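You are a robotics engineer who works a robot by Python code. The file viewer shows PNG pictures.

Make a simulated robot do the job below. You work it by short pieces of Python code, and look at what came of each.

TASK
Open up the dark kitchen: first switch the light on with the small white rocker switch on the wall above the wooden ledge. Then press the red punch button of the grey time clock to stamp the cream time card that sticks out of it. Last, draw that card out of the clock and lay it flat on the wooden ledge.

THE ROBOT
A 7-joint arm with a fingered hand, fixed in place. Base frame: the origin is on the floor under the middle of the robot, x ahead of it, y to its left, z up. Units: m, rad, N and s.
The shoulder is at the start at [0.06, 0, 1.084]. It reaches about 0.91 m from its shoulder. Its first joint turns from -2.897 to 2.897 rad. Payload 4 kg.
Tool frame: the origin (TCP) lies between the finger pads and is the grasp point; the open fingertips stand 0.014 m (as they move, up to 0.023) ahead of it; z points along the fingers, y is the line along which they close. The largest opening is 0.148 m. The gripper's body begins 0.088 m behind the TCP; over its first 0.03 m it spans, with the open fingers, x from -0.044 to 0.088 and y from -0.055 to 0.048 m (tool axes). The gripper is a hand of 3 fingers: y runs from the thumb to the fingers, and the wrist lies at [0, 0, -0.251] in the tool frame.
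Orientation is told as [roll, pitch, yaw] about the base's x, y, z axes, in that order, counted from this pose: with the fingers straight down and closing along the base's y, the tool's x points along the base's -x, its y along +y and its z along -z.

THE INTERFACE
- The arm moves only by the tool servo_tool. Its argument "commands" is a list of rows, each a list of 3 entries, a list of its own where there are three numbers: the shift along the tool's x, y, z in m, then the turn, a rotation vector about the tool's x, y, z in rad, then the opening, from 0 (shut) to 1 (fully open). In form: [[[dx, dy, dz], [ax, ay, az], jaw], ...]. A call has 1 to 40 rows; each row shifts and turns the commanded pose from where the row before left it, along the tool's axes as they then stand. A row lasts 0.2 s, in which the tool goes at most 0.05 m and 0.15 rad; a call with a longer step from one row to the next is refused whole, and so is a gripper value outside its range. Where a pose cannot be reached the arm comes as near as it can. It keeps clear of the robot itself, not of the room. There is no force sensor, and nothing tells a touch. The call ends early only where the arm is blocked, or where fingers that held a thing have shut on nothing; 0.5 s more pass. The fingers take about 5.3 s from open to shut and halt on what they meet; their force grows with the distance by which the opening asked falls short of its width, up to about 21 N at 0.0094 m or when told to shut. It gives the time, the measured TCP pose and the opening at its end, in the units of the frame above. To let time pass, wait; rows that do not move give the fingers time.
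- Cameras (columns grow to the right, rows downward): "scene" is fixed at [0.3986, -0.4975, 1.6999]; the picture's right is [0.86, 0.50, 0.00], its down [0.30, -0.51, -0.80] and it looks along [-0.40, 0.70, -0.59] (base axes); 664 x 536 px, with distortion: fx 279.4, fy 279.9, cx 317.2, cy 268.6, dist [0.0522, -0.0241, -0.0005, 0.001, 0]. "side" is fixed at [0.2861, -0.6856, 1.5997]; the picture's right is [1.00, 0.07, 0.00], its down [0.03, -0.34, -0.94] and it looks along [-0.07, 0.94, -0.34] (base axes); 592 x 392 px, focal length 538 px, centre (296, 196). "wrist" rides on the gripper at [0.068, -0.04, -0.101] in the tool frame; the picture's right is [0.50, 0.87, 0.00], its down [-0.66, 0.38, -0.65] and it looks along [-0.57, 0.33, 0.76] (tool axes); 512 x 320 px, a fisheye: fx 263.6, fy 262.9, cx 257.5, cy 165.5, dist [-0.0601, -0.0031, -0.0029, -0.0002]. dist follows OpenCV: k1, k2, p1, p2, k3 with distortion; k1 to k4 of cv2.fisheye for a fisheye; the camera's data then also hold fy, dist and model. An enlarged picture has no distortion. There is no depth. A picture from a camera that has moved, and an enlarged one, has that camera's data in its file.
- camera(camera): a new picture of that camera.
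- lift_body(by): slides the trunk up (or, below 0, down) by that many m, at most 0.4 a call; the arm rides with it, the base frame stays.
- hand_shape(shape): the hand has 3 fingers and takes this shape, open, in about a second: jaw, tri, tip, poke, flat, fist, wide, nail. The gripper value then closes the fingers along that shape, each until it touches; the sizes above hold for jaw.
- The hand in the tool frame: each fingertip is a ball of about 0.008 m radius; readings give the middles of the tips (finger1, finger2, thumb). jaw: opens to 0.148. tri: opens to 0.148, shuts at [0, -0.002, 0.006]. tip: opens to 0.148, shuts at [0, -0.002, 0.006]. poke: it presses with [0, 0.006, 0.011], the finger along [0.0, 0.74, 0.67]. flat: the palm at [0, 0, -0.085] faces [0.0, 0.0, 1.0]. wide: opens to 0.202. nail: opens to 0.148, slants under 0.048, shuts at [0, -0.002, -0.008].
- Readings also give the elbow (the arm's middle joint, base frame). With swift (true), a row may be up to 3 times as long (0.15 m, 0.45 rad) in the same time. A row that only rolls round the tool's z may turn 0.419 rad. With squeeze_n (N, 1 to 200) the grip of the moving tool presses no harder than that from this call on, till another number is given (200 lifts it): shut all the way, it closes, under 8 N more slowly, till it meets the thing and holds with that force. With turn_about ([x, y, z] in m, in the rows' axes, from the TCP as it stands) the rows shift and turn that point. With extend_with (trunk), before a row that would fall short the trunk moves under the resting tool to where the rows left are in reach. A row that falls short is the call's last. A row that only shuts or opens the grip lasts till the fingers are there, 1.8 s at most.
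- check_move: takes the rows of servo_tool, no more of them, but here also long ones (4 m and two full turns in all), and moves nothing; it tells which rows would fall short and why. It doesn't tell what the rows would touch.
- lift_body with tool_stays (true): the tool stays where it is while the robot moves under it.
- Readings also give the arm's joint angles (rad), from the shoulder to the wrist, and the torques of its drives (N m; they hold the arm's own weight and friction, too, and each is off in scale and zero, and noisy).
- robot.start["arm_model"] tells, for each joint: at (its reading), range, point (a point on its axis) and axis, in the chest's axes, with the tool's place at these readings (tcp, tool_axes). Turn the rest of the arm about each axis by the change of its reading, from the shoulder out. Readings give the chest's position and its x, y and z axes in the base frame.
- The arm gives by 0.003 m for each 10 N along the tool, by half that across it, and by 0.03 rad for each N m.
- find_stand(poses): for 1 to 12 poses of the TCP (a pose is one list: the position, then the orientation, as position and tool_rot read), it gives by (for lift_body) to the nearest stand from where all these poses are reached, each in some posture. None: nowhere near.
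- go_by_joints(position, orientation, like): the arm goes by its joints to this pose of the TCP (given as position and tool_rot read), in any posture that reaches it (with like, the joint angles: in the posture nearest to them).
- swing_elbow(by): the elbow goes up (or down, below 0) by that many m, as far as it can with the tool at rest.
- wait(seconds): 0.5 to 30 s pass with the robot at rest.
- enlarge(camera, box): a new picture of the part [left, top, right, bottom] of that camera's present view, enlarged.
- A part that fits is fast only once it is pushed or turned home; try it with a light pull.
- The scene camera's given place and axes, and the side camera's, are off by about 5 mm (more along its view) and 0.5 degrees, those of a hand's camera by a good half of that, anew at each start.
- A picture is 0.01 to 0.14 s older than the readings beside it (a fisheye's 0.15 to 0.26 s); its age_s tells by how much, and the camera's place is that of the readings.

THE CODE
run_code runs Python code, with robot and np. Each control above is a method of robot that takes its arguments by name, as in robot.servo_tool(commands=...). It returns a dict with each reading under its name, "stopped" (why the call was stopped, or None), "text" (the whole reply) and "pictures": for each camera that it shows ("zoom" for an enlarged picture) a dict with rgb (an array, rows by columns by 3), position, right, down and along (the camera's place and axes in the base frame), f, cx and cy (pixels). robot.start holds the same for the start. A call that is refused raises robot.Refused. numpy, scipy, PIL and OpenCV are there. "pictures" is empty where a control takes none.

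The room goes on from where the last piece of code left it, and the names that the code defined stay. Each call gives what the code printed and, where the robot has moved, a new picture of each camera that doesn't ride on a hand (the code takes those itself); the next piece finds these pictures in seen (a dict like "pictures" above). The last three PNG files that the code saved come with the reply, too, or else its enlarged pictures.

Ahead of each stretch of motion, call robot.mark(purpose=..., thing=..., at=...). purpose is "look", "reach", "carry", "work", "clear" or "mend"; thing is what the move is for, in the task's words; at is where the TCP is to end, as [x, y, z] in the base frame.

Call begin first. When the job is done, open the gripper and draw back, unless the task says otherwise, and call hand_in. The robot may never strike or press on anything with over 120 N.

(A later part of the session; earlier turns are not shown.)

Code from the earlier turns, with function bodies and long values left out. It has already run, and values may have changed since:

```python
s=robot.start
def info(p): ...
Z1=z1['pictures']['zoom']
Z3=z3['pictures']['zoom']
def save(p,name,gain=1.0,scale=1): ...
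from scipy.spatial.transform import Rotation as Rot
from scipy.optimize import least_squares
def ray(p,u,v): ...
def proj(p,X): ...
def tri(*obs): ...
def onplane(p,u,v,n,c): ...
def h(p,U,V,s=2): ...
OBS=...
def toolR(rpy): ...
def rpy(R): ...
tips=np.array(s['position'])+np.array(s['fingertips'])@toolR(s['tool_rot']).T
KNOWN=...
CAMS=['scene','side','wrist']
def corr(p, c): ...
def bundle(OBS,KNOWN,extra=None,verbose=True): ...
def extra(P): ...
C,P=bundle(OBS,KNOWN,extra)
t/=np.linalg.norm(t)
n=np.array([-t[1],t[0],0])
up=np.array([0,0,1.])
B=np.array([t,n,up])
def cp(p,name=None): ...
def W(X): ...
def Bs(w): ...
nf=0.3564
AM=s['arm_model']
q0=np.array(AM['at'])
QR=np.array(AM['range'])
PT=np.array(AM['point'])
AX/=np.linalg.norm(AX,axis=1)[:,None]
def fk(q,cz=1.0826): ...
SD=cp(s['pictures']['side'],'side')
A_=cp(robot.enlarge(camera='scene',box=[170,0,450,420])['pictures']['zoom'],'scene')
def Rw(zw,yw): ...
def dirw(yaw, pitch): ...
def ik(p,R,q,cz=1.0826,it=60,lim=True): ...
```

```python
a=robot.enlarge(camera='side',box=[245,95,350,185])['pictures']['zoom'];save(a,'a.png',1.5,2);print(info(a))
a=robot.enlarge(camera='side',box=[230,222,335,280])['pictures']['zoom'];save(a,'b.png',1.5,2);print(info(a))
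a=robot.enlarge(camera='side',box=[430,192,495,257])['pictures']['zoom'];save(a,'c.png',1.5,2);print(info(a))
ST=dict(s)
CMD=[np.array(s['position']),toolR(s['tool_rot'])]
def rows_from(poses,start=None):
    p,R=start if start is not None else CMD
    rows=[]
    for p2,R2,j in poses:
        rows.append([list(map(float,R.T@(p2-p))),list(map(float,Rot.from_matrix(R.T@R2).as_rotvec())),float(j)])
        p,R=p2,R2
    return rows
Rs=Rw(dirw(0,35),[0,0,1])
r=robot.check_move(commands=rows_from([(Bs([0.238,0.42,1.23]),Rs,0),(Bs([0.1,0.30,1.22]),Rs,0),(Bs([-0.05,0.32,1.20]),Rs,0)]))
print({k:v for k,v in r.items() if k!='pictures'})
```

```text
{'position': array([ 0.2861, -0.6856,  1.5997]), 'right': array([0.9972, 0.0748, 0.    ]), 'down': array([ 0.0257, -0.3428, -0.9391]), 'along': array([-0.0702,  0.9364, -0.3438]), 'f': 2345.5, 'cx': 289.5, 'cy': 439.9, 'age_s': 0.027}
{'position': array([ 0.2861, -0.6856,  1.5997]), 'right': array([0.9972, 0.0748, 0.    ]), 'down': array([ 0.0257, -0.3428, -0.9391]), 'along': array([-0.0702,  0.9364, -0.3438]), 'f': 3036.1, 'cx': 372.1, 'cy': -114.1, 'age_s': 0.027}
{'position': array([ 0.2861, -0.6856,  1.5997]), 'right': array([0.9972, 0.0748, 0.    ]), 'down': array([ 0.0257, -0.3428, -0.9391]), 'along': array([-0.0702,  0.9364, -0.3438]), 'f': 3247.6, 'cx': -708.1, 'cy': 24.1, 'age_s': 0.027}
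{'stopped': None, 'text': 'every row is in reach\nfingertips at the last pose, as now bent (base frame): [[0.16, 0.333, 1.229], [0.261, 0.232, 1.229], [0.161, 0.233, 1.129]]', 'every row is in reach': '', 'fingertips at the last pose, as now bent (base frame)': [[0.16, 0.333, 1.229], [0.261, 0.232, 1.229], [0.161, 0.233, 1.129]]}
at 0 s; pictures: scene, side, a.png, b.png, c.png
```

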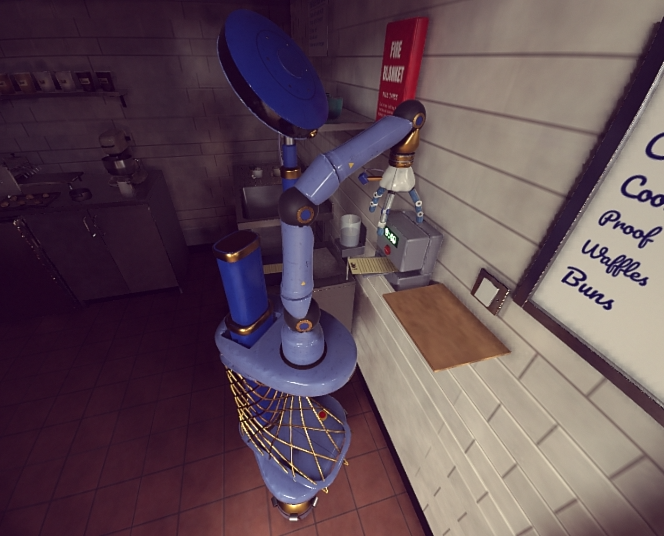

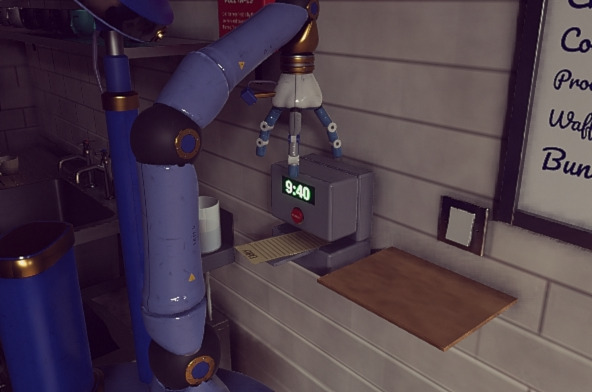

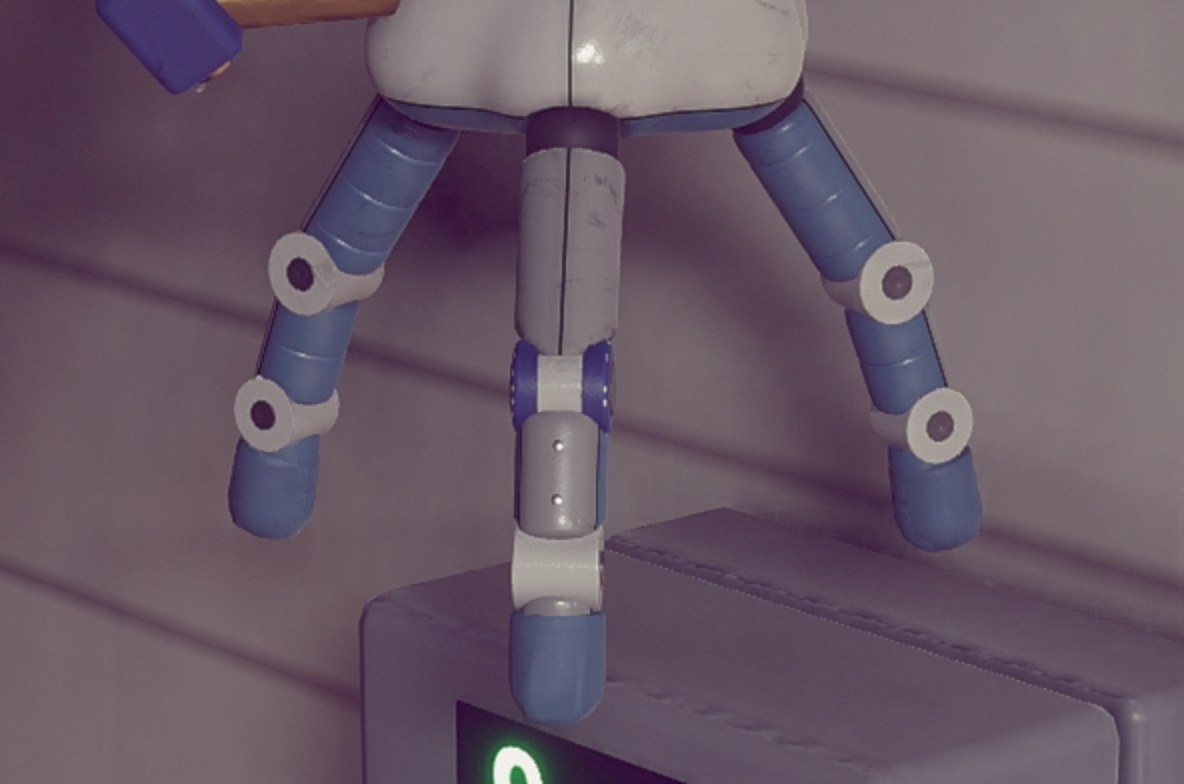

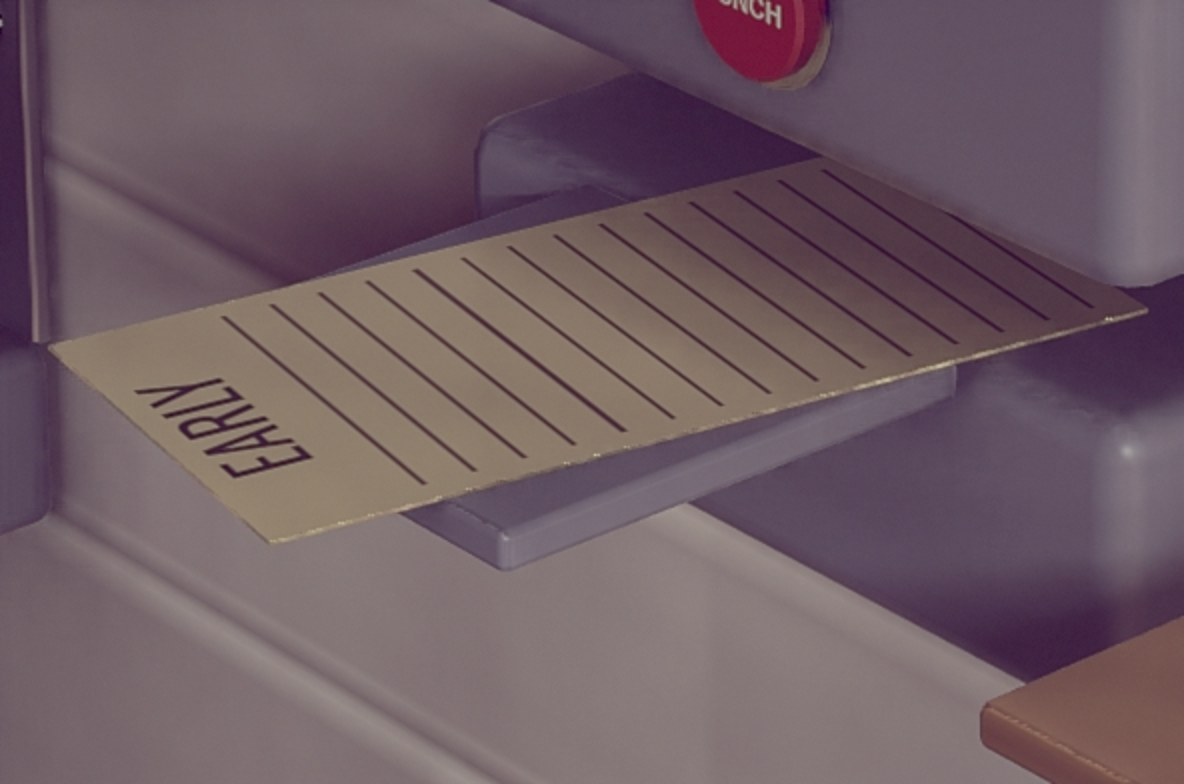

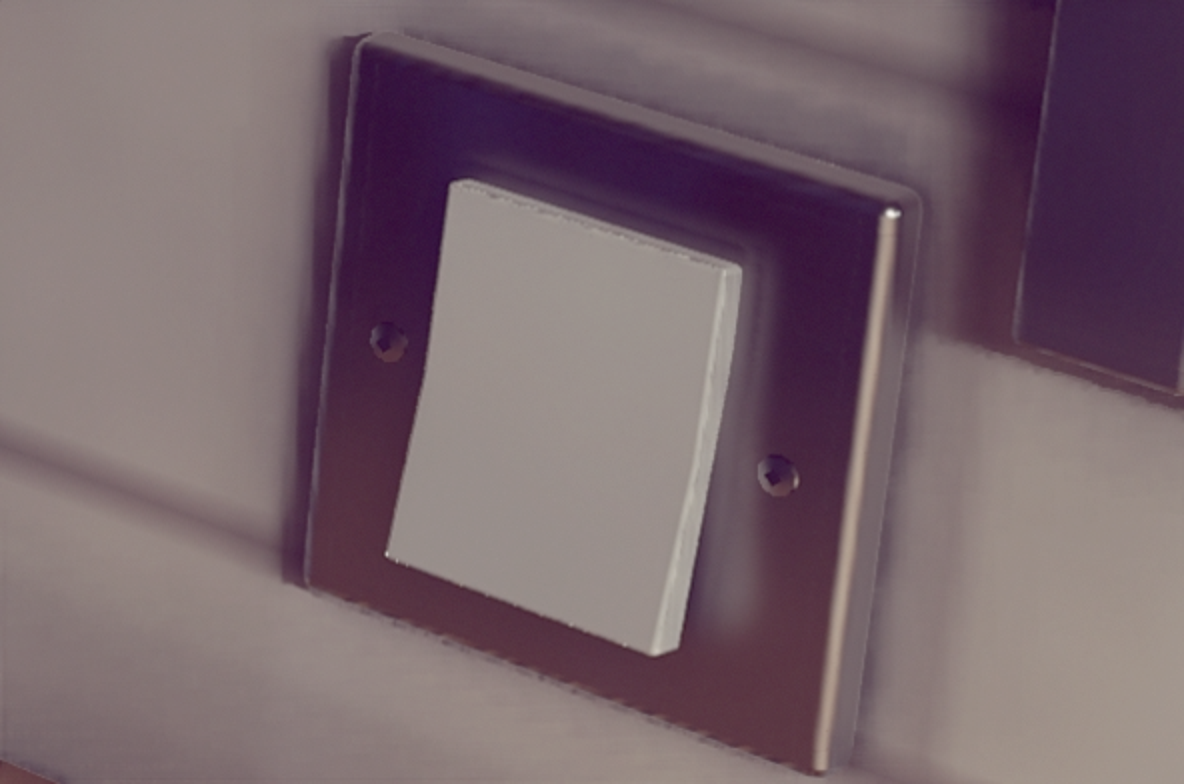

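```python
from scipy.spatial.transform import Slerp
BOX={'wall':([-2,0.4765,0],[2,1,3]),'clock':([-0.142,0.356,1.175],[0.045,0.48,1.295]),'cbase':([-0.142,0.356,1.09],[0.045,0.48,1.149]),
'tray':([-0.101,0.2577,1.143],[-0.002,0.356,1.149]),'card':([-0.107,0.227,1.149],[0.007,0.40,1.1505]),'ledge':([0.088,0.2776,1.139],[0.347,0.48,1.149]),
'board':([0.29,0.45,1.268],[1.2,0.48,2.0]),'switch':([0.195,0.458,1.2],[0.281,0.48,1.286])}
def hand_spheres(j):
    r=0.008+0.074*j;S=[]
    for ux,uy in [(0.866,0.5),(-0.866,0.5),(0,-1)]:
        zt=0.006+0.009*np.sin(np.pi*j)
        for rr,z,rad in [(r,zt,0.0085),(r+0.004*(1-j),zt-0.02,0.011),(0.032+0.036*j,-0.042,0.012),(0.034+0.018*j,-0.066,0.012)]:
            S.append([ux*rr,uy*rr,z,rad])
    S+=[[0,0,-0.115,0.052],[0,0,-0.17,0.036],[0,0,-0.21,0.042],[0,0,-0.251,0.046],[0.075,-0.044,-0.111,0.022]]
    return np.array(S)
def boxd(Xw,rad):
    out={}
    for k,(lo,hi) in BOX.items():
        d=np.linalg.norm(np.maximum(np.maximum(np.array(lo)-Xw,Xw-np.array(hi)),0),axis=1)-rad
        out[k]=d.min()
    return out
def clear(p,R,j):
    S=hand_spheres(j);d=boxd(W(p+S[:,:3]@R.T),S[:,3]);k=min(d,key=d.get);return k,round(d[k],3)
def bez(ctrl,u):
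    c=[np.array(x,float) for x in ctrl]
    while len(c)>1: c=[(1-u)*a+u*b for a,b in zip(c[:-1],c[1:])]
    return c[0]
def ease(u,a=0.2):
    v=1/(1-a)
    return v*u*u/(2*a) if u<a else (1-v*(1-u)**2/(2*a) if u>1-a else v*(u-a/2))
def path(ctrl_w,R1,j0,j1,N,start=None,rot=(0,1),jw=(0,1)):
    p0,Ra=start if start is not None else CMD
    sl=Slerp([0,1],Rot.from_matrix([Ra,R1]));out=[]
    for i in range(1,N+1):
        u=ease(i/N)
        ur=float(np.clip((u-rot[0])/(rot[1]-rot[0]),0,1));uj=float(np.clip((i/N-jw[0])/(jw[1]-jw[0]),0,1))
        out.append((Bs(bez([W(p0)]+list(ctrl_w),u)),sl(ur).as_matrix(),j0+(j1-j0)*uj))
    return out
def sim(poses,q,cz,every=2,jfix=None):
    for i,(p,R,j) in enumerate(poses):
        q,ok=ik(p,R,q,cz);_,_,pts,_=fk(q,cz)
        if i%every==every-1 or i==len(poses)-1: print(i,W(p).round(3),ok,q.round(2),'elb',W(pts[3]).round(2),clear(p,R,j),clear(p,R,jfix) if jfix is not None else '')
    return q
Rs=Rw(dirw(0,30),[0,0,1])
P1=path([[0.13,0.31,1.345],[0.238,0.33,1.24],[0.238,0.415,1.2255]],Rs,1,0,24)
qa=sim(P1,q0,1.0826,jfix=1)
Rb=Rw(dirw(10,33),[0,0,1])
P2=path([[0.225,0.31,1.23],[-0.03,0.27,1.215],[-0.050,0.312,1.202]],Rb,0,0,14,start=P1[-1][:2])
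qb=sim(P2,qa,1.0826)
print(robot.check_move(commands=rows_from(P1+P2))['text'])
```

```text
1 [-0.006  0.322  1.337] True [-0.67 -0.12  0.23  1.26  0.04  1.97 -0.63] elb [0.03 0.04 1.42] ('clock', np.float64(0.027)) ('clock', np.float64(0.029))
3 [0.022 0.321 1.336] True [-0.63 -0.18  0.16  1.33  0.06  1.9  -0.7 ] elb [0.03 0.02 1.42] ('clock', np.float64(0.027)) ('clock', np.float64(0.033))
5 [0.062 0.319 1.331] True [-0.57 -0.26  0.04  1.43  0.11  1.79 -0.79] elb [ 0.03 -0.01  1.42] ('clock', np.float64(0.041)) ('clock', np.float64(0.048))
7 [0.101 0.321 1.32 ] True [-0.53 -0.32 -0.07  1.54  0.16  1.66 -0.87] elb [ 0.03 -0.03  1.41] ('clock', np.float64(0.03)) ('clock', np.float64(0.037))
9 [0.135 0.325 1.306] True [-0.5  -0.37 -0.17  1.65  0.21  1.53 -0.93] elb [ 0.02 -0.04  1.41] ('clock', np.float64(0.037)) ('clock', np.float64(0.024))
11 [0.166 0.332 1.29 ] True [-0.48 -0.39 -0.26  1.76  0.27  1.38 -0.99] elb [ 0.02 -0.05  1.41] ('clock', np.float64(0.068)) ('clock', np.float64(0.034))
13 [0.192 0.343 1.273] True [-0.47 -0.41 -0.34  1.86  0.35  1.23 -1.04] elb [ 0.02 -0.06  1.41] ('switch', np.float64(0.074)) ('switch', np.float64(0.053))
15 [0.212 0.356 1.256] True [-0.47 -0.41 -0.4   1.96  0.44  1.08 -1.1 ] elb [ 0.02 -0.06  1.4 ] ('switch', np.float64(0.066)) ('ledge', np.float64(0.039))
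17 [0.227 0.374 1.242] True [-0.5  -0.4  -0.46  2.05  0.56  0.92 -1.16] elb [ 0.03 -0.06  1.41] ('switch', np.float64(0.055)) ('ledge', np.float64(0.019))
19 [0.236 0.394 1.231] True [-0.54 -0.4  -0.5   2.13  0.7   0.77 -1.23] elb [ 0.04 -0.06  1.41] ('switch', np.float64(0.04)) ('ledge', np.float64(0.003))
21 [0.238 0.41  1.227] True [-0.59 -0.39 -0.53  2.18  0.81  0.66 -1.29] elb [ 0.04 -0.06  1.41] ('switch', np.float64(0.029)) ('ledge', np.float64(-0.004))
23 [0.238 0.415 1.226] True [-0.61 -0.39 -0.54  2.19  0.85  0.62 -1.31] elb [ 0.04 -0.06  1.41] ('switch', np.float64(0.027)) ('ledge', np.float64(-0.006))
1 [0.233 0.396 1.226] True [-0.58 -0.44 -0.53  2.22  0.81  0.65 -1.29] elb [ 0.04 -0.07  1.4 ] ('switch', np.float64(0.047)) 
3 [0.196 0.353 1.226] True [-0.48 -0.61 -0.43  2.32  0.7   0.71 -1.2 ] elb [ 0.01 -0.12  1.38] ('ledge', np.float64(0.058)) 
5 [0.133 0.32  1.223] True [-0.37 -0.81 -0.26  2.44  0.65  0.77 -1.05] elb [-0.04 -0.16  1.34] ('ledge', np.float64(0.055)) 
7 [0.061 0.301 1.218] True [-0.31 -0.99 -0.06  2.51  0.67  0.84 -0.88] elb [-0.08 -0.19  1.3 ] ('clock', np.float64(0.041)) 
9 [-0.004  0.296  1.211] True [-0.29 -1.11  0.15  2.54  0.74  0.87 -0.74] elb [-0.1  -0.21  1.27] ('card', np.float64(0.042)) 
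11 [-0.043  0.305  1.205] True [-0.3  -1.11  0.29  2.53  0.82  0.84 -0.67] elb [-0.1  -0.21  1.26] ('clock', np.float64(0.034)) 
13 [-0.05   0.312  1.202] True [-0.3  -1.09  0.32  2.53  0.84  0.82 -0.68] elb [-0.1  -0.2   1.27] ('clock', np.float64(0.027)) 
every row is in reach
fingertips at the last pose, as now bent (base frame): [[0.142, 0.32, 1.233], [0.259, 0.239, 1.232], [0.162, 0.225, 1.129]]
at 0 s; pictures: scene, side
```

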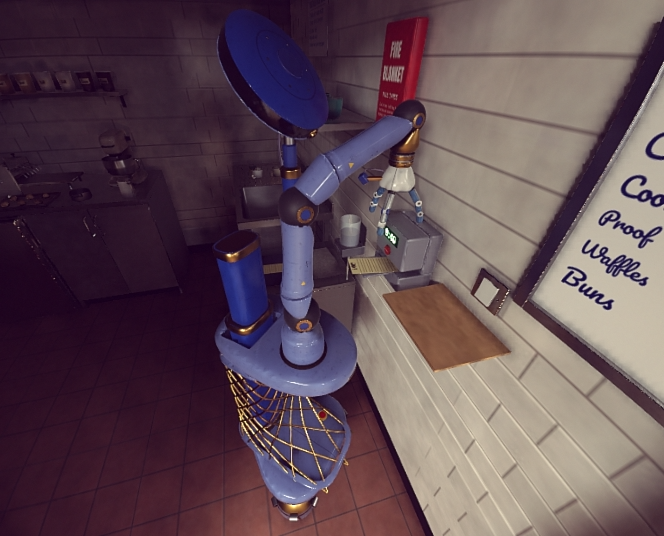

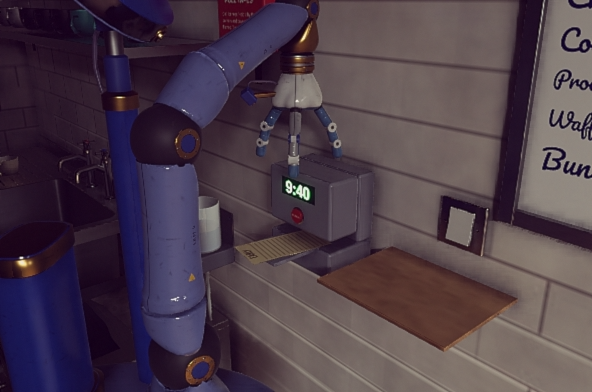

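```python
sil=[h(A_,*a) for a in [(487,25),(455,45),(432,95),(430,150),(455,210),(500,270),(560,322),(620,345),(670,340),(700,315),(712,270),(700,220),(660,155),(600,85),(540,40)]]+[h(SD,*a) for a in [(155,0),(185,35),(230,65),(280,85),(325,78),(345,45),(340,10)]]
rays=[ray(*o) for o in sil]
def hres(x):
    c=x[:3];Rh=Rot.from_euler('yz',x[3:5]).as_matrix();D=np.diag(1/np.array([x[5],x[5],x[6]]))@Rh.T
    r=[]
    for o,d in rays:
        a=D@(o-c);b=D@d;b/=np.linalg.norm(b);r.append(np.linalg.norm(a-b*(a@b))-1)
    return r+[(x[1]-0.15)*3]
hx=least_squares(hres,[-0.04,0.15,1.65,0.8,0.1,0.15,0.05]).x;print(hx,W(hx[:3]))
g=np.random.default_rng(0).normal(size=(4000,3));g/=np.linalg.norm(g,axis=1)[:,None]
HEAD=hx[:3]+(g*np.array([hx[5],hx[5],hx[6]]))@Rot.from_euler('yz',hx[3:5]).as_matrix().T
print(W(HEAD).min(0),W(HEAD).max(0))
def headclear(p,R,j,dz):
    S=hand_spheres(j);X=p+S[:,:3]@R.T
    return round(float((np.linalg.norm(X[:,None]-(HEAD+[0,0,dz])[None],axis=2).min(1)-S[:,3]).min()),3)
for dz in [-0.2,-0.25,-0.3]:
    for yaw,pit in [(10,15),(20,10),(20,20),(30,10),(30,20)]:
        R=Rw(dirw(yaw,pit),[0,0,1]);p=Bs([-0.04,0.31,1.203]);p2=Bs([-0.045,0.342,1.20])
        print(dz,yaw,pit,headclear(p,R,0,dz),clear(p,R,0),boxd(W(p2+hand_spheres(0)[-1:,:3]@R.T),0.022)['card'].round(3))
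    for yaw in [20,30,45]:
        R=Rw(dirw(yaw,0),[0,0,1]);print('  grasp',yaw,headclear(Bs([-0.055,0.17,1.17]),R,0.3,dz))
```

```text
[-0.0712  0.1441  1.6551  0.8905 -0.0639  0.146   0.0395] [-0.152   0.0521  1.6551]
[-0.2724 -0.0749  1.539 ] [-0.0315  0.179   1.7712]
-0.2 10 15 0.052 ('card', np.float64(0.02)) 0.017
-0.2 20 10 0.096 ('card', np.float64(0.016)) 0.011
-0.2 20 20 0.067 ('card', np.float64(0.025)) 0.029
-0.2 30 10 0.127 ('card', np.float64(0.016)) 0.013
-0.2 30 20 0.102 ('card', np.float64(0.025)) 0.031
  grasp 20 0.129
  grasp 30 0.134
  grasp 45 0.139
-0.25 10 15 0.016 ('card', np.float64(0.02)) 0.017
-0.25 20 10 0.064 ('card', np.float64(0.016)) 0.011
-0.25 20 20 0.046 ('card', np.float64(0.025)) 0.029
-0.25 30 10 0.101 ('card', np.float64(0.016)) 0.013
-0.25 30 20 0.086 ('card', np.float64(0.025)) 0.031
  grasp 20 0.081
  grasp 30 0.088
  grasp 45 0.091
-0.3 10 15 0.001 ('card', np.float64(0.02)) 0.017
-0.3 20 10 0.045 ('card', np.float64(0.016)) 0.011
-0.3 20 20 0.045 ('card', np.float64(0.025)) 0.029
-0.3 30 10 0.07 ('card', np.float64(0.016)) 0.013
-0.3 30 20 0.056 ('card', np.float64(0.025)) 0.031
  grasp 20 0.035
  grasp 30 0.04
  grasp 45 0.045
at 0 s; pictures: none, as the robot has not moved
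```

```python
LOG=[]
def report(r):
    global ST
    ST=r;LOG.append({k:v for k,v in r.items() if k not in('pictures',)})
    R=toolR(r['tool_rot']);p=np.array(r['position'])
    print('t',r['time_s'],'stopped',r['stopped'],'tcp(w)',W(p),'err',W(p-CMD[0]),'roterr',W(Rot.from_matrix(R@CMD[1].T).as_rotvec()),'width',r['width'])
    print(' tips tool',r['fingertips']);print(' tips(w)',W(p+np.array(r['fingertips'])@R.T).round(4).tolist())
    print(' q',r['joint angles'],'tau',r['joint torques'],'elbow(w)',W(r['elbow']),'chest',r['chest position'])
def go(poses,**kw):
    r=robot.servo_tool(commands=rows_from(poses),**kw)
    CMD[0],CMD[1]=poses[-1][0],poses[-1][1]
    report(r);return r
P1=path([[0.13,0.31,1.345],[0.238,0.33,1.24],[0.238,0.418,1.2255]],Rs,1,0,26,jw=(0,0.9))
robot.mark(purpose='reach',thing='white rocker switch',at=list(map(float,P1[-1][0])))
r=go(P1)
print(r['text']);print(r['pictures'].keys())
w=robot.camera(camera='wrist')['pictures']['wrist'];W1=w;save(w,'a.png',1.3,2)
S1=robot.enlarge(camera='side',box=[385,170,505,265])['pictures']['zoom'];save(S1,'b.png',1.4,2)
```

```text
t 5.6 stopped None tcp(w) [0.2374 0.4177 1.2243] err [-0.0006 -0.0003 -0.0012] roterr [-0.0022 -0.002   0.0011] width 0.0
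 tips tool [[0.0059, 0.0037, 0.0062], [-0.0066, 0.004, 0.0069], [-0.0002, -0.0071, 0.0064]]
 tips(w) [[0.2315, 0.4249, 1.2244], [0.244, 0.4257, 1.2243], [0.2376, 0.4197, 1.2149]]
 q [-0.613, -0.374, -0.541, 2.192, 0.869, 0.618, -1.328] tau [-0.08, -2.29, 2.09, -9.42, 0.64, -0.18, 0.03] elbow(w) [ 0.0473 -0.0525  1.41  ] chest [0.0003, 0.0004, 1.0826]
time_s: 5.6
position: [0.4628, 0.129, 1.2243]
tool_rot: [1.045, -0.002, -0.781]
width: 0.0
shape: jaw
fingertips: [[0.0059, 0.0037, 0.0062], [-0.0066, 0.004, 0.0069], [-0.0002, -0.0071, 0.0064]]
joint angles: [-0.613, -0.374, -0.541, 2.192, 0.869, 0.618, -1.328]
joint torques: [-0.08, -2.29, 2.09, -9.42, 0.64, -0.18, 0.03]
elbow: [-0.0034, -0.0706, 1.41]
joints allow a turn about the tool's z of: [4.538, -3.491]
trunk travel left (down, up): [-0.519, 0.071]
chest position: [0.0003, 0.0004, 1.0826]
chest axes: [[1.0, 0.0, 0.0], [0.0, 1.0, 0.0], [0.0, 0.0, 1.0]]
dict_keys([])
at 6 s; pictures: scene, side, a.png, b.png
```

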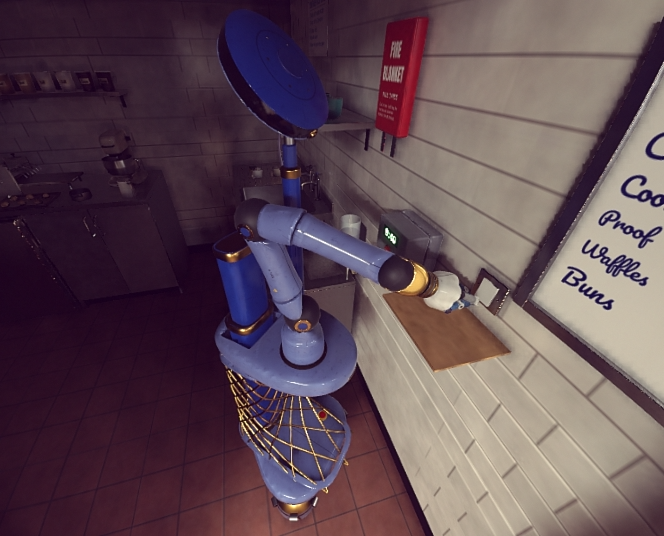

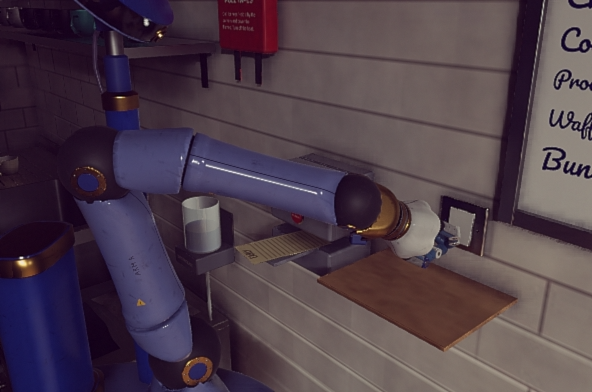

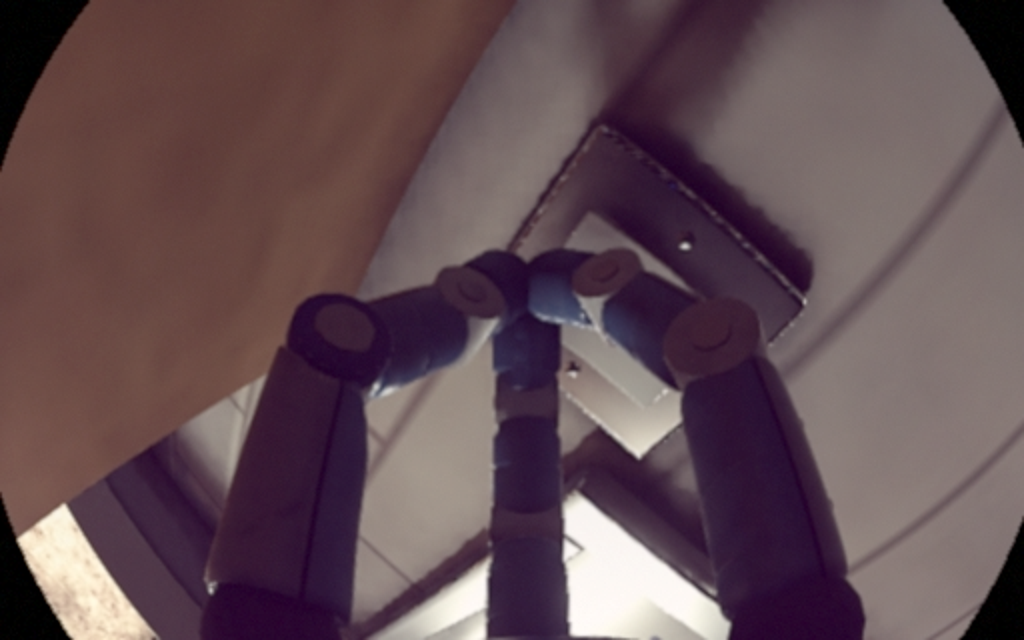

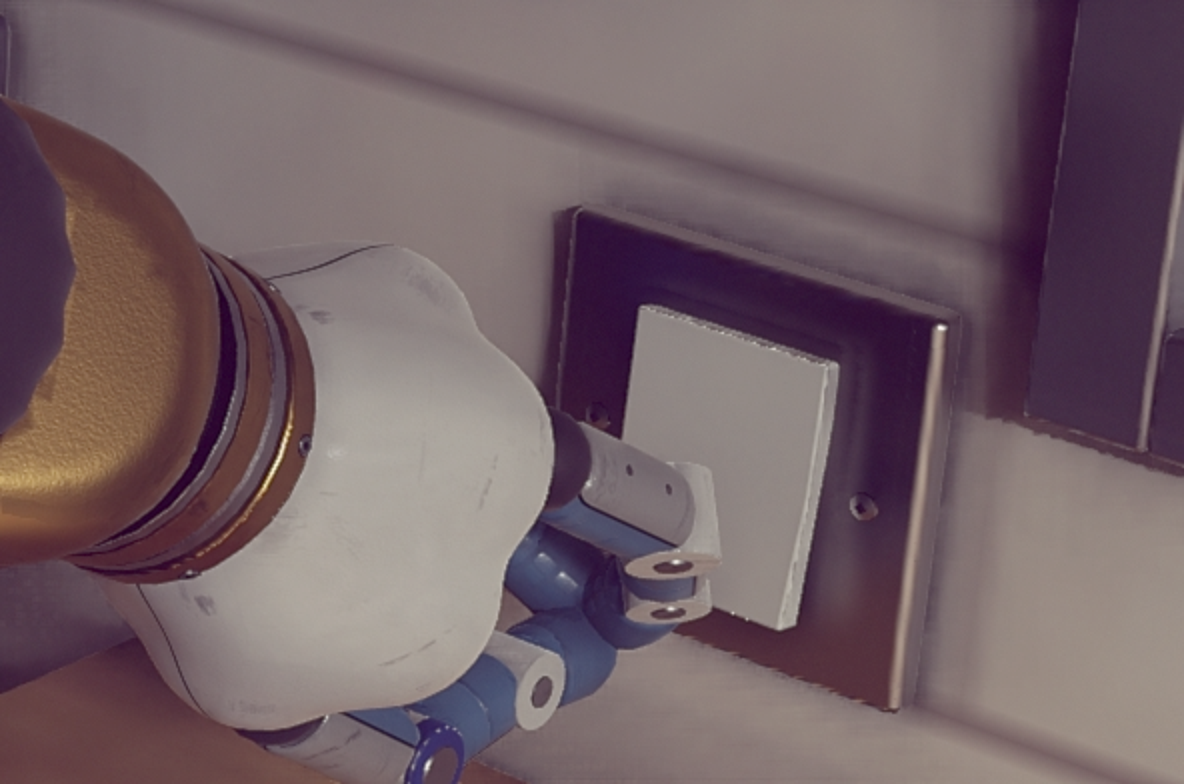

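```python
WC=robot.enlarge(camera='wrist',box=[220,50,410,240])['pictures']['zoom'];WC['cam']='wrist';W1['cam']='wrist';S1['cam']='side'
save(WC,'a.png',1.4,2)
for k in ['SSL','SSR','SBL','STR']: print(k,proj(cp(WC),P[k])*2)
S2=robot.enlarge(camera='scene',box=[435,262,515,322])['pictures']['zoom'];S2['cam']='scene';save(S2,'b.png',1.4,2)
WD=robot.enlarge(camera='wrist',box=[120,90,400,300])['pictures']['zoom'];WD['cam']='wrist';save(WD,'c.png',1.7,2)
ST1=ST
```

```text
SSL [[562.3114 392.1337]]
SSR [[299.7173 686.8454]]
SBL [[339.8689 334.7632]]
STR [[463.9352 766.8363]]
at 6 s; pictures: a.png, b.png, c.png
```

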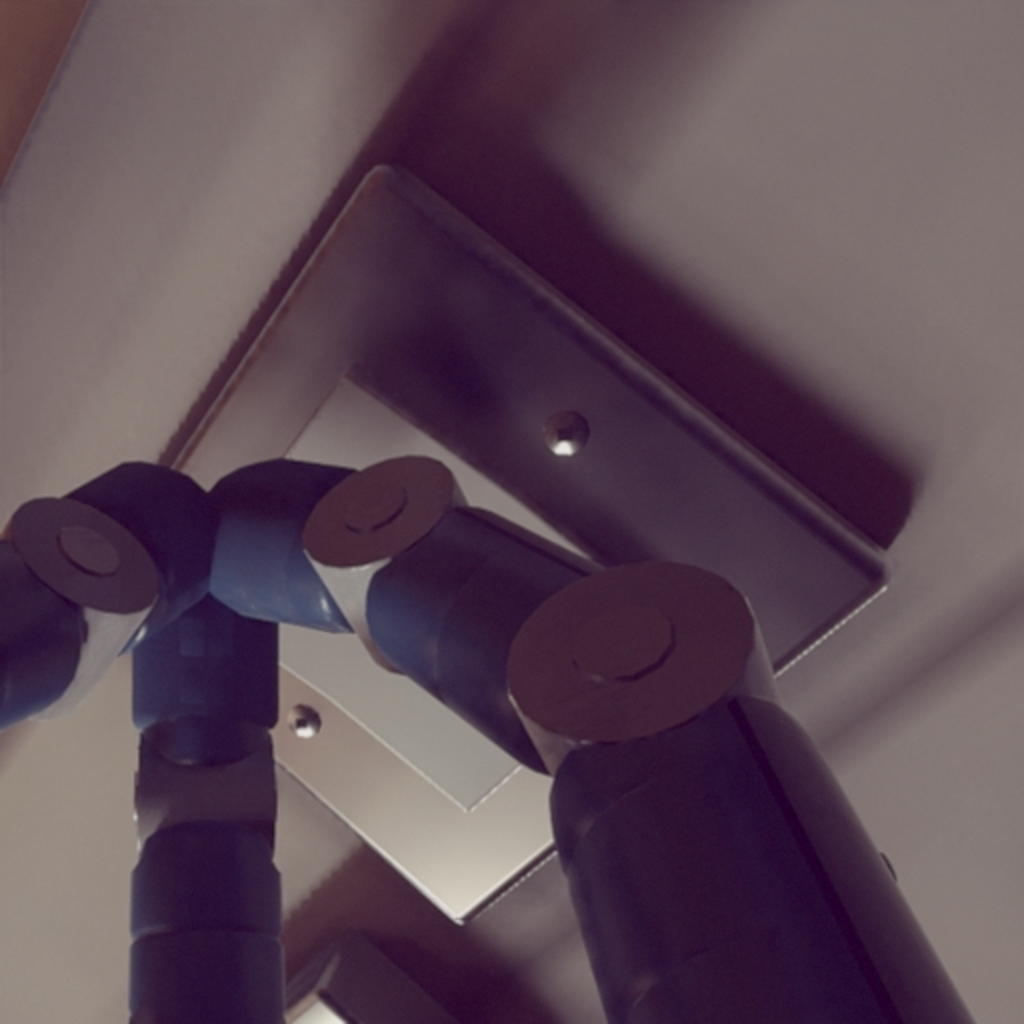

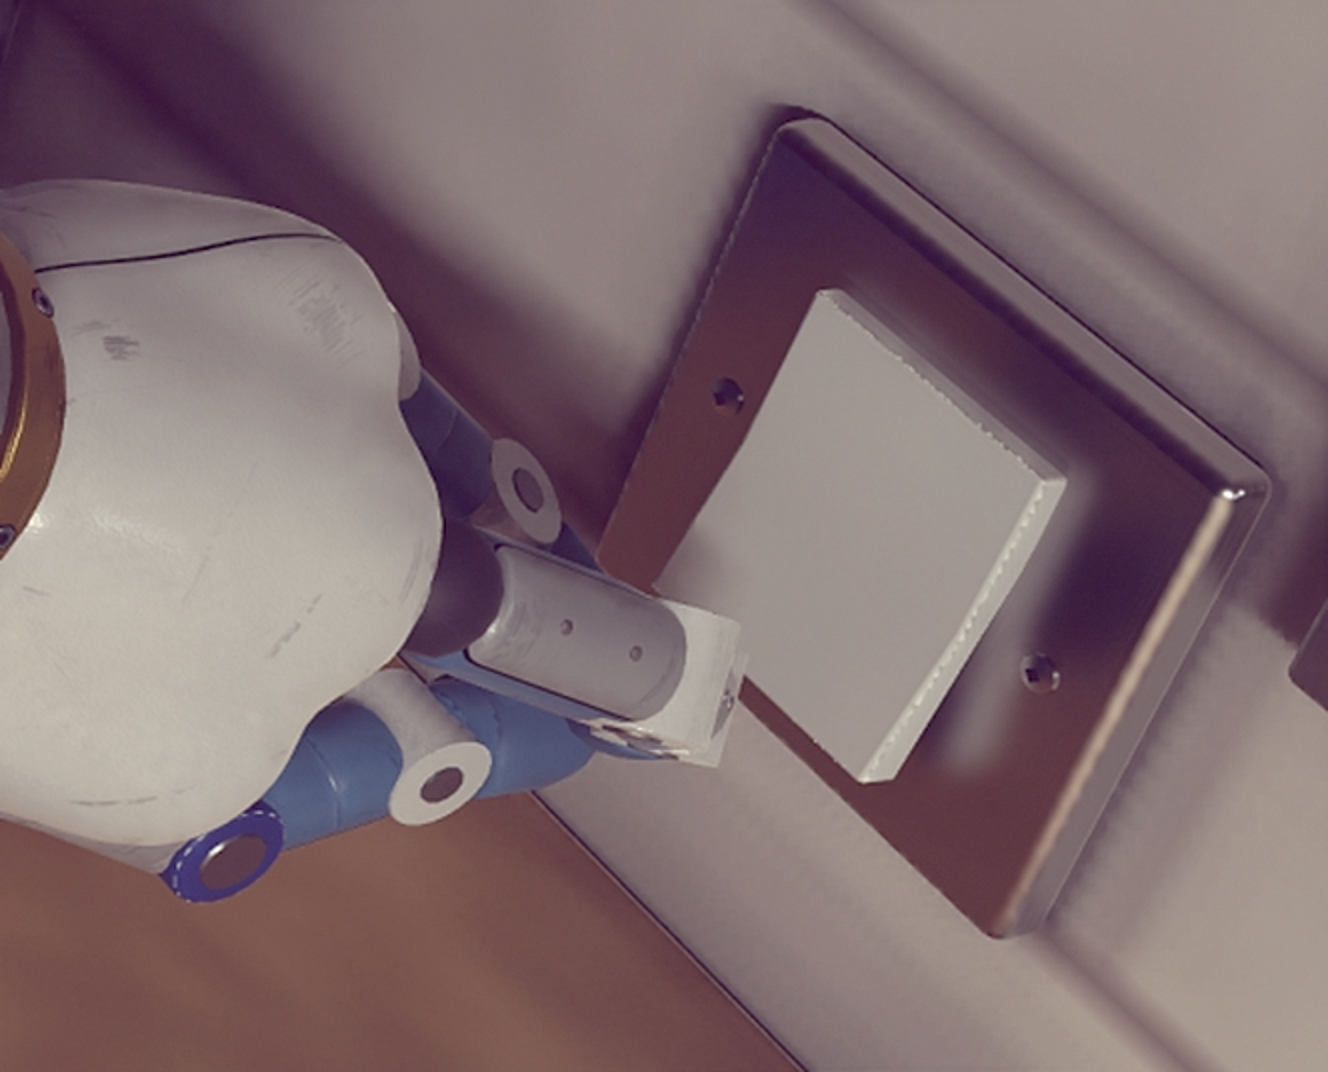

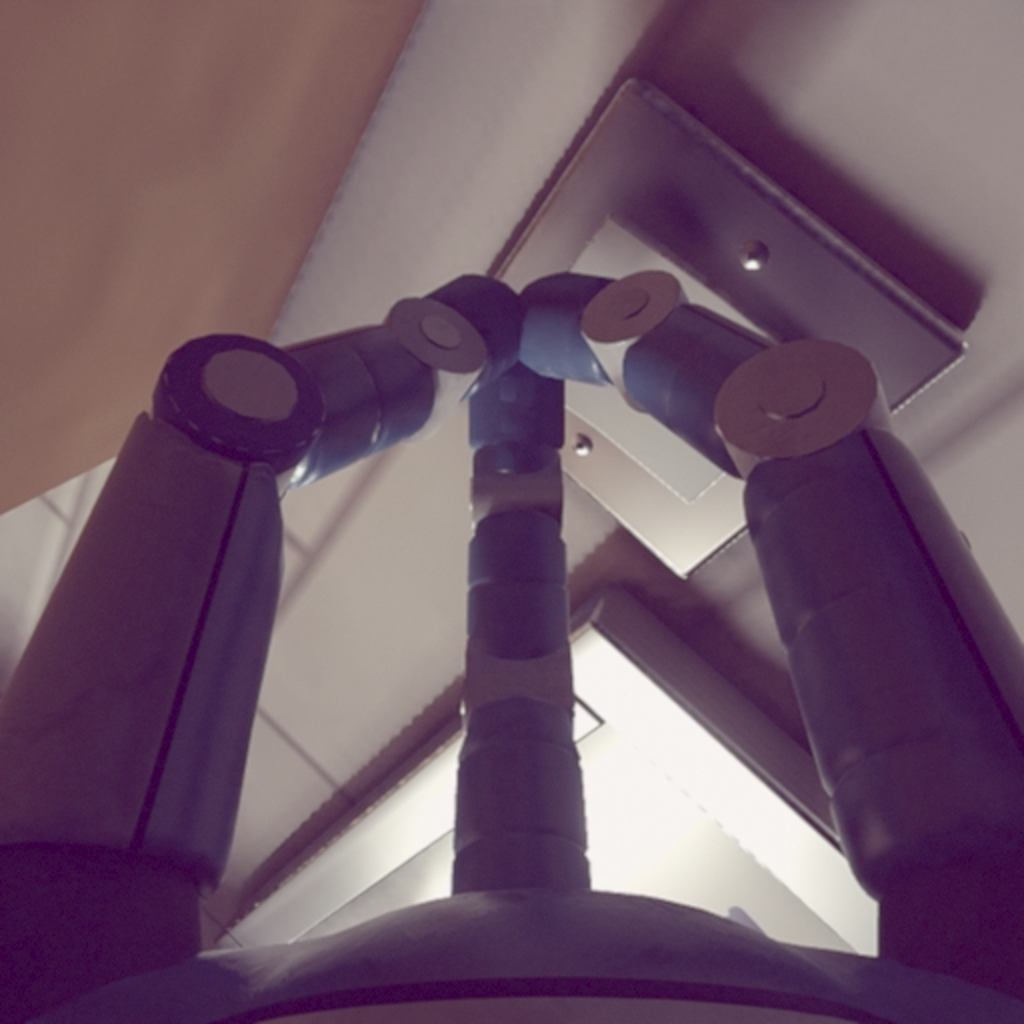

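```python
OBS['SSL'].append(h(WC,565,433));OBS['SSR'].append(h(WC,304,721));OBS['SBL'].append(h(WC,345,377));OBS['STR'].append(h(WC,469,810))
C,P=bundle(OBS,KNOWN,extra)
for k in P: print(k,W(P[k]))
```

```text
cost 10.04836494871016
scene [ 0.0034  0.0029  0.0026  0.0006  0.001  -0.0009]
side [-0.0025 -0.0019 -0.0006 -0.0013  0.0002  0.0013]
wrist [-0.0024 -0.0014 -0.0017  0.002  -0.0023 -0.0001]
LFL [0.2589 0.1315 1.1497] [0.0008 0.0014 0.001 ]
LFR [ 0.4406 -0.0495  1.1496] [0.0015 0.0018 0.001 ]
LBL [0.3979 0.2721 1.1497] [0.0013 0.002  0.001 ]
LBR [0.5806 0.0905 1.1499] [0.002  0.0021 0.001 ]
BTN [0.2112 0.283  1.2026] [0.0008 0.0013 0.001 ]
DTL [0.1808 0.3207 1.2738] [0.0008 0.0013 0.0008]
DTR [0.2488 0.2525 1.2739] [0.0007 0.0012 0.0008]
DBR [0.2488 0.2525 1.2376] [0.0007 0.0012 0.0008]
DBL [0.1808 0.3207 1.2376] [0.0008 0.0013 0.0008]
CFR [0.1435 0.1749 1.1512] [0.0007 0.0013 0.0011]
CFL [0.0949 0.2451 1.1511] [0.0009 0.0018 0.0012]
C1R [0.1654 0.1966 1.1515] [0.0007 0.0013 0.0011]
C1L [0.1224 0.2576 1.1515] [0.0008 0.0013 0.0011]
TFR [0.1798 0.1824 1.1493] [0.0008 0.0013 0.0011]
STL [0.48   0.1716 1.2724] [0.0013 0.0012 0.001 ]
STR [0.5102 0.1416 1.2724] [0.0014 0.001  0.0009]
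SBR [0.5056 0.1361 1.2183] [0.0015 0.0012 0.0011]
SBL [0.4751 0.1663 1.2182] [0.0014 0.001  0.001 ]
SSL [0.4753 0.1803 1.2449] [0.0013 0.0009 0.0009]
SSR [0.5189 0.1369 1.245 ] [0.0016 0.0009 0.0009]
LFL [0.091  0.2758 1.1497]
LFR [0.3475 0.2754 1.1496]
LBL [0.0905 0.4735 1.1497]
LBR [0.3481 0.4734 1.1499]
BTN [-0.0496  0.3496  1.2026]
DTL [-0.0977  0.3549  1.2738]
DTR [-0.0015  0.3544  1.2739]
DBR [-0.0015  0.3545  1.2376]
DBL [-0.0977  0.3549  1.2376]
CFR [-0.0215  0.2252  1.1512]
CFL [-0.1054  0.2408  1.1511]
C1R [-0.0212  0.256   1.1515]
C1L [-0.0947  0.269   1.1515]
TFR [-0.001   0.2561  1.1493]
STL [0.2196 0.4601 1.2724]
STR [0.2622 0.46   1.2724]
SBR [0.2628 0.4529 1.2183]
SBL [0.2199 0.4528 1.2182]
SSL [0.2102 0.4629 1.2449]
SSR [0.2717 0.4628 1.245 ]
at 6 s; pictures: none, as the robot has not moved
```

```python
def line(ws,R=None,j=0):
    R=CMD[1] if R is None else R
    return [(Bs(np.array(w_,float)),R,j) for w_ in ws]
PP=line([[0.2395,0.423,1.2262],[0.241,0.430,1.2268],[0.2415,0.436,1.227],[0.2415,0.4395,1.227],[0.2415,0.442,1.227],[0.2415,0.444,1.227],[0.2415,0.4455,1.227]])
robot.mark(purpose='work',thing='white rocker switch',at=list(map(float,PP[-1][0])))
r=go(PP)
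a=robot.enlarge(camera='side',box=[420,185,505,260])['pictures']['zoom'];save(a,'a.png',1.1,2)
a=robot.enlarge(camera='wrist',box=[220,50,410,240])['pictures']['zoom'];save(a,'b.png',1.1,1.5)
```

```text
t 7.3 stopped None tcp(w) [0.2419 0.4434 1.2271] err [ 0.0004 -0.0021  0.0001] roterr [-0.0022 -0.002   0.0011] width 0.0
 tips tool [[0.0052, 0.0035, 0.0071], [-0.0063, 0.0032, 0.0055], [0.0, -0.0076, 0.0068]]
 tips(w) [[0.2367, 0.4513, 1.2266], [0.2482, 0.4498, 1.2271], [0.2419, 0.4455, 1.2171]]
 q [-0.649, -0.298, -0.548, 2.136, 0.918, 0.604, -1.339] tau [-1.32, -2.61, 3.65, -10.41, 0.98, -0.25, 0.08] elbow(w) [ 0.0507 -0.0272  1.4172] chest [0.0001, -0.0, 1.0845]
at 7 s; pictures: scene, side, a.png, b.png
```

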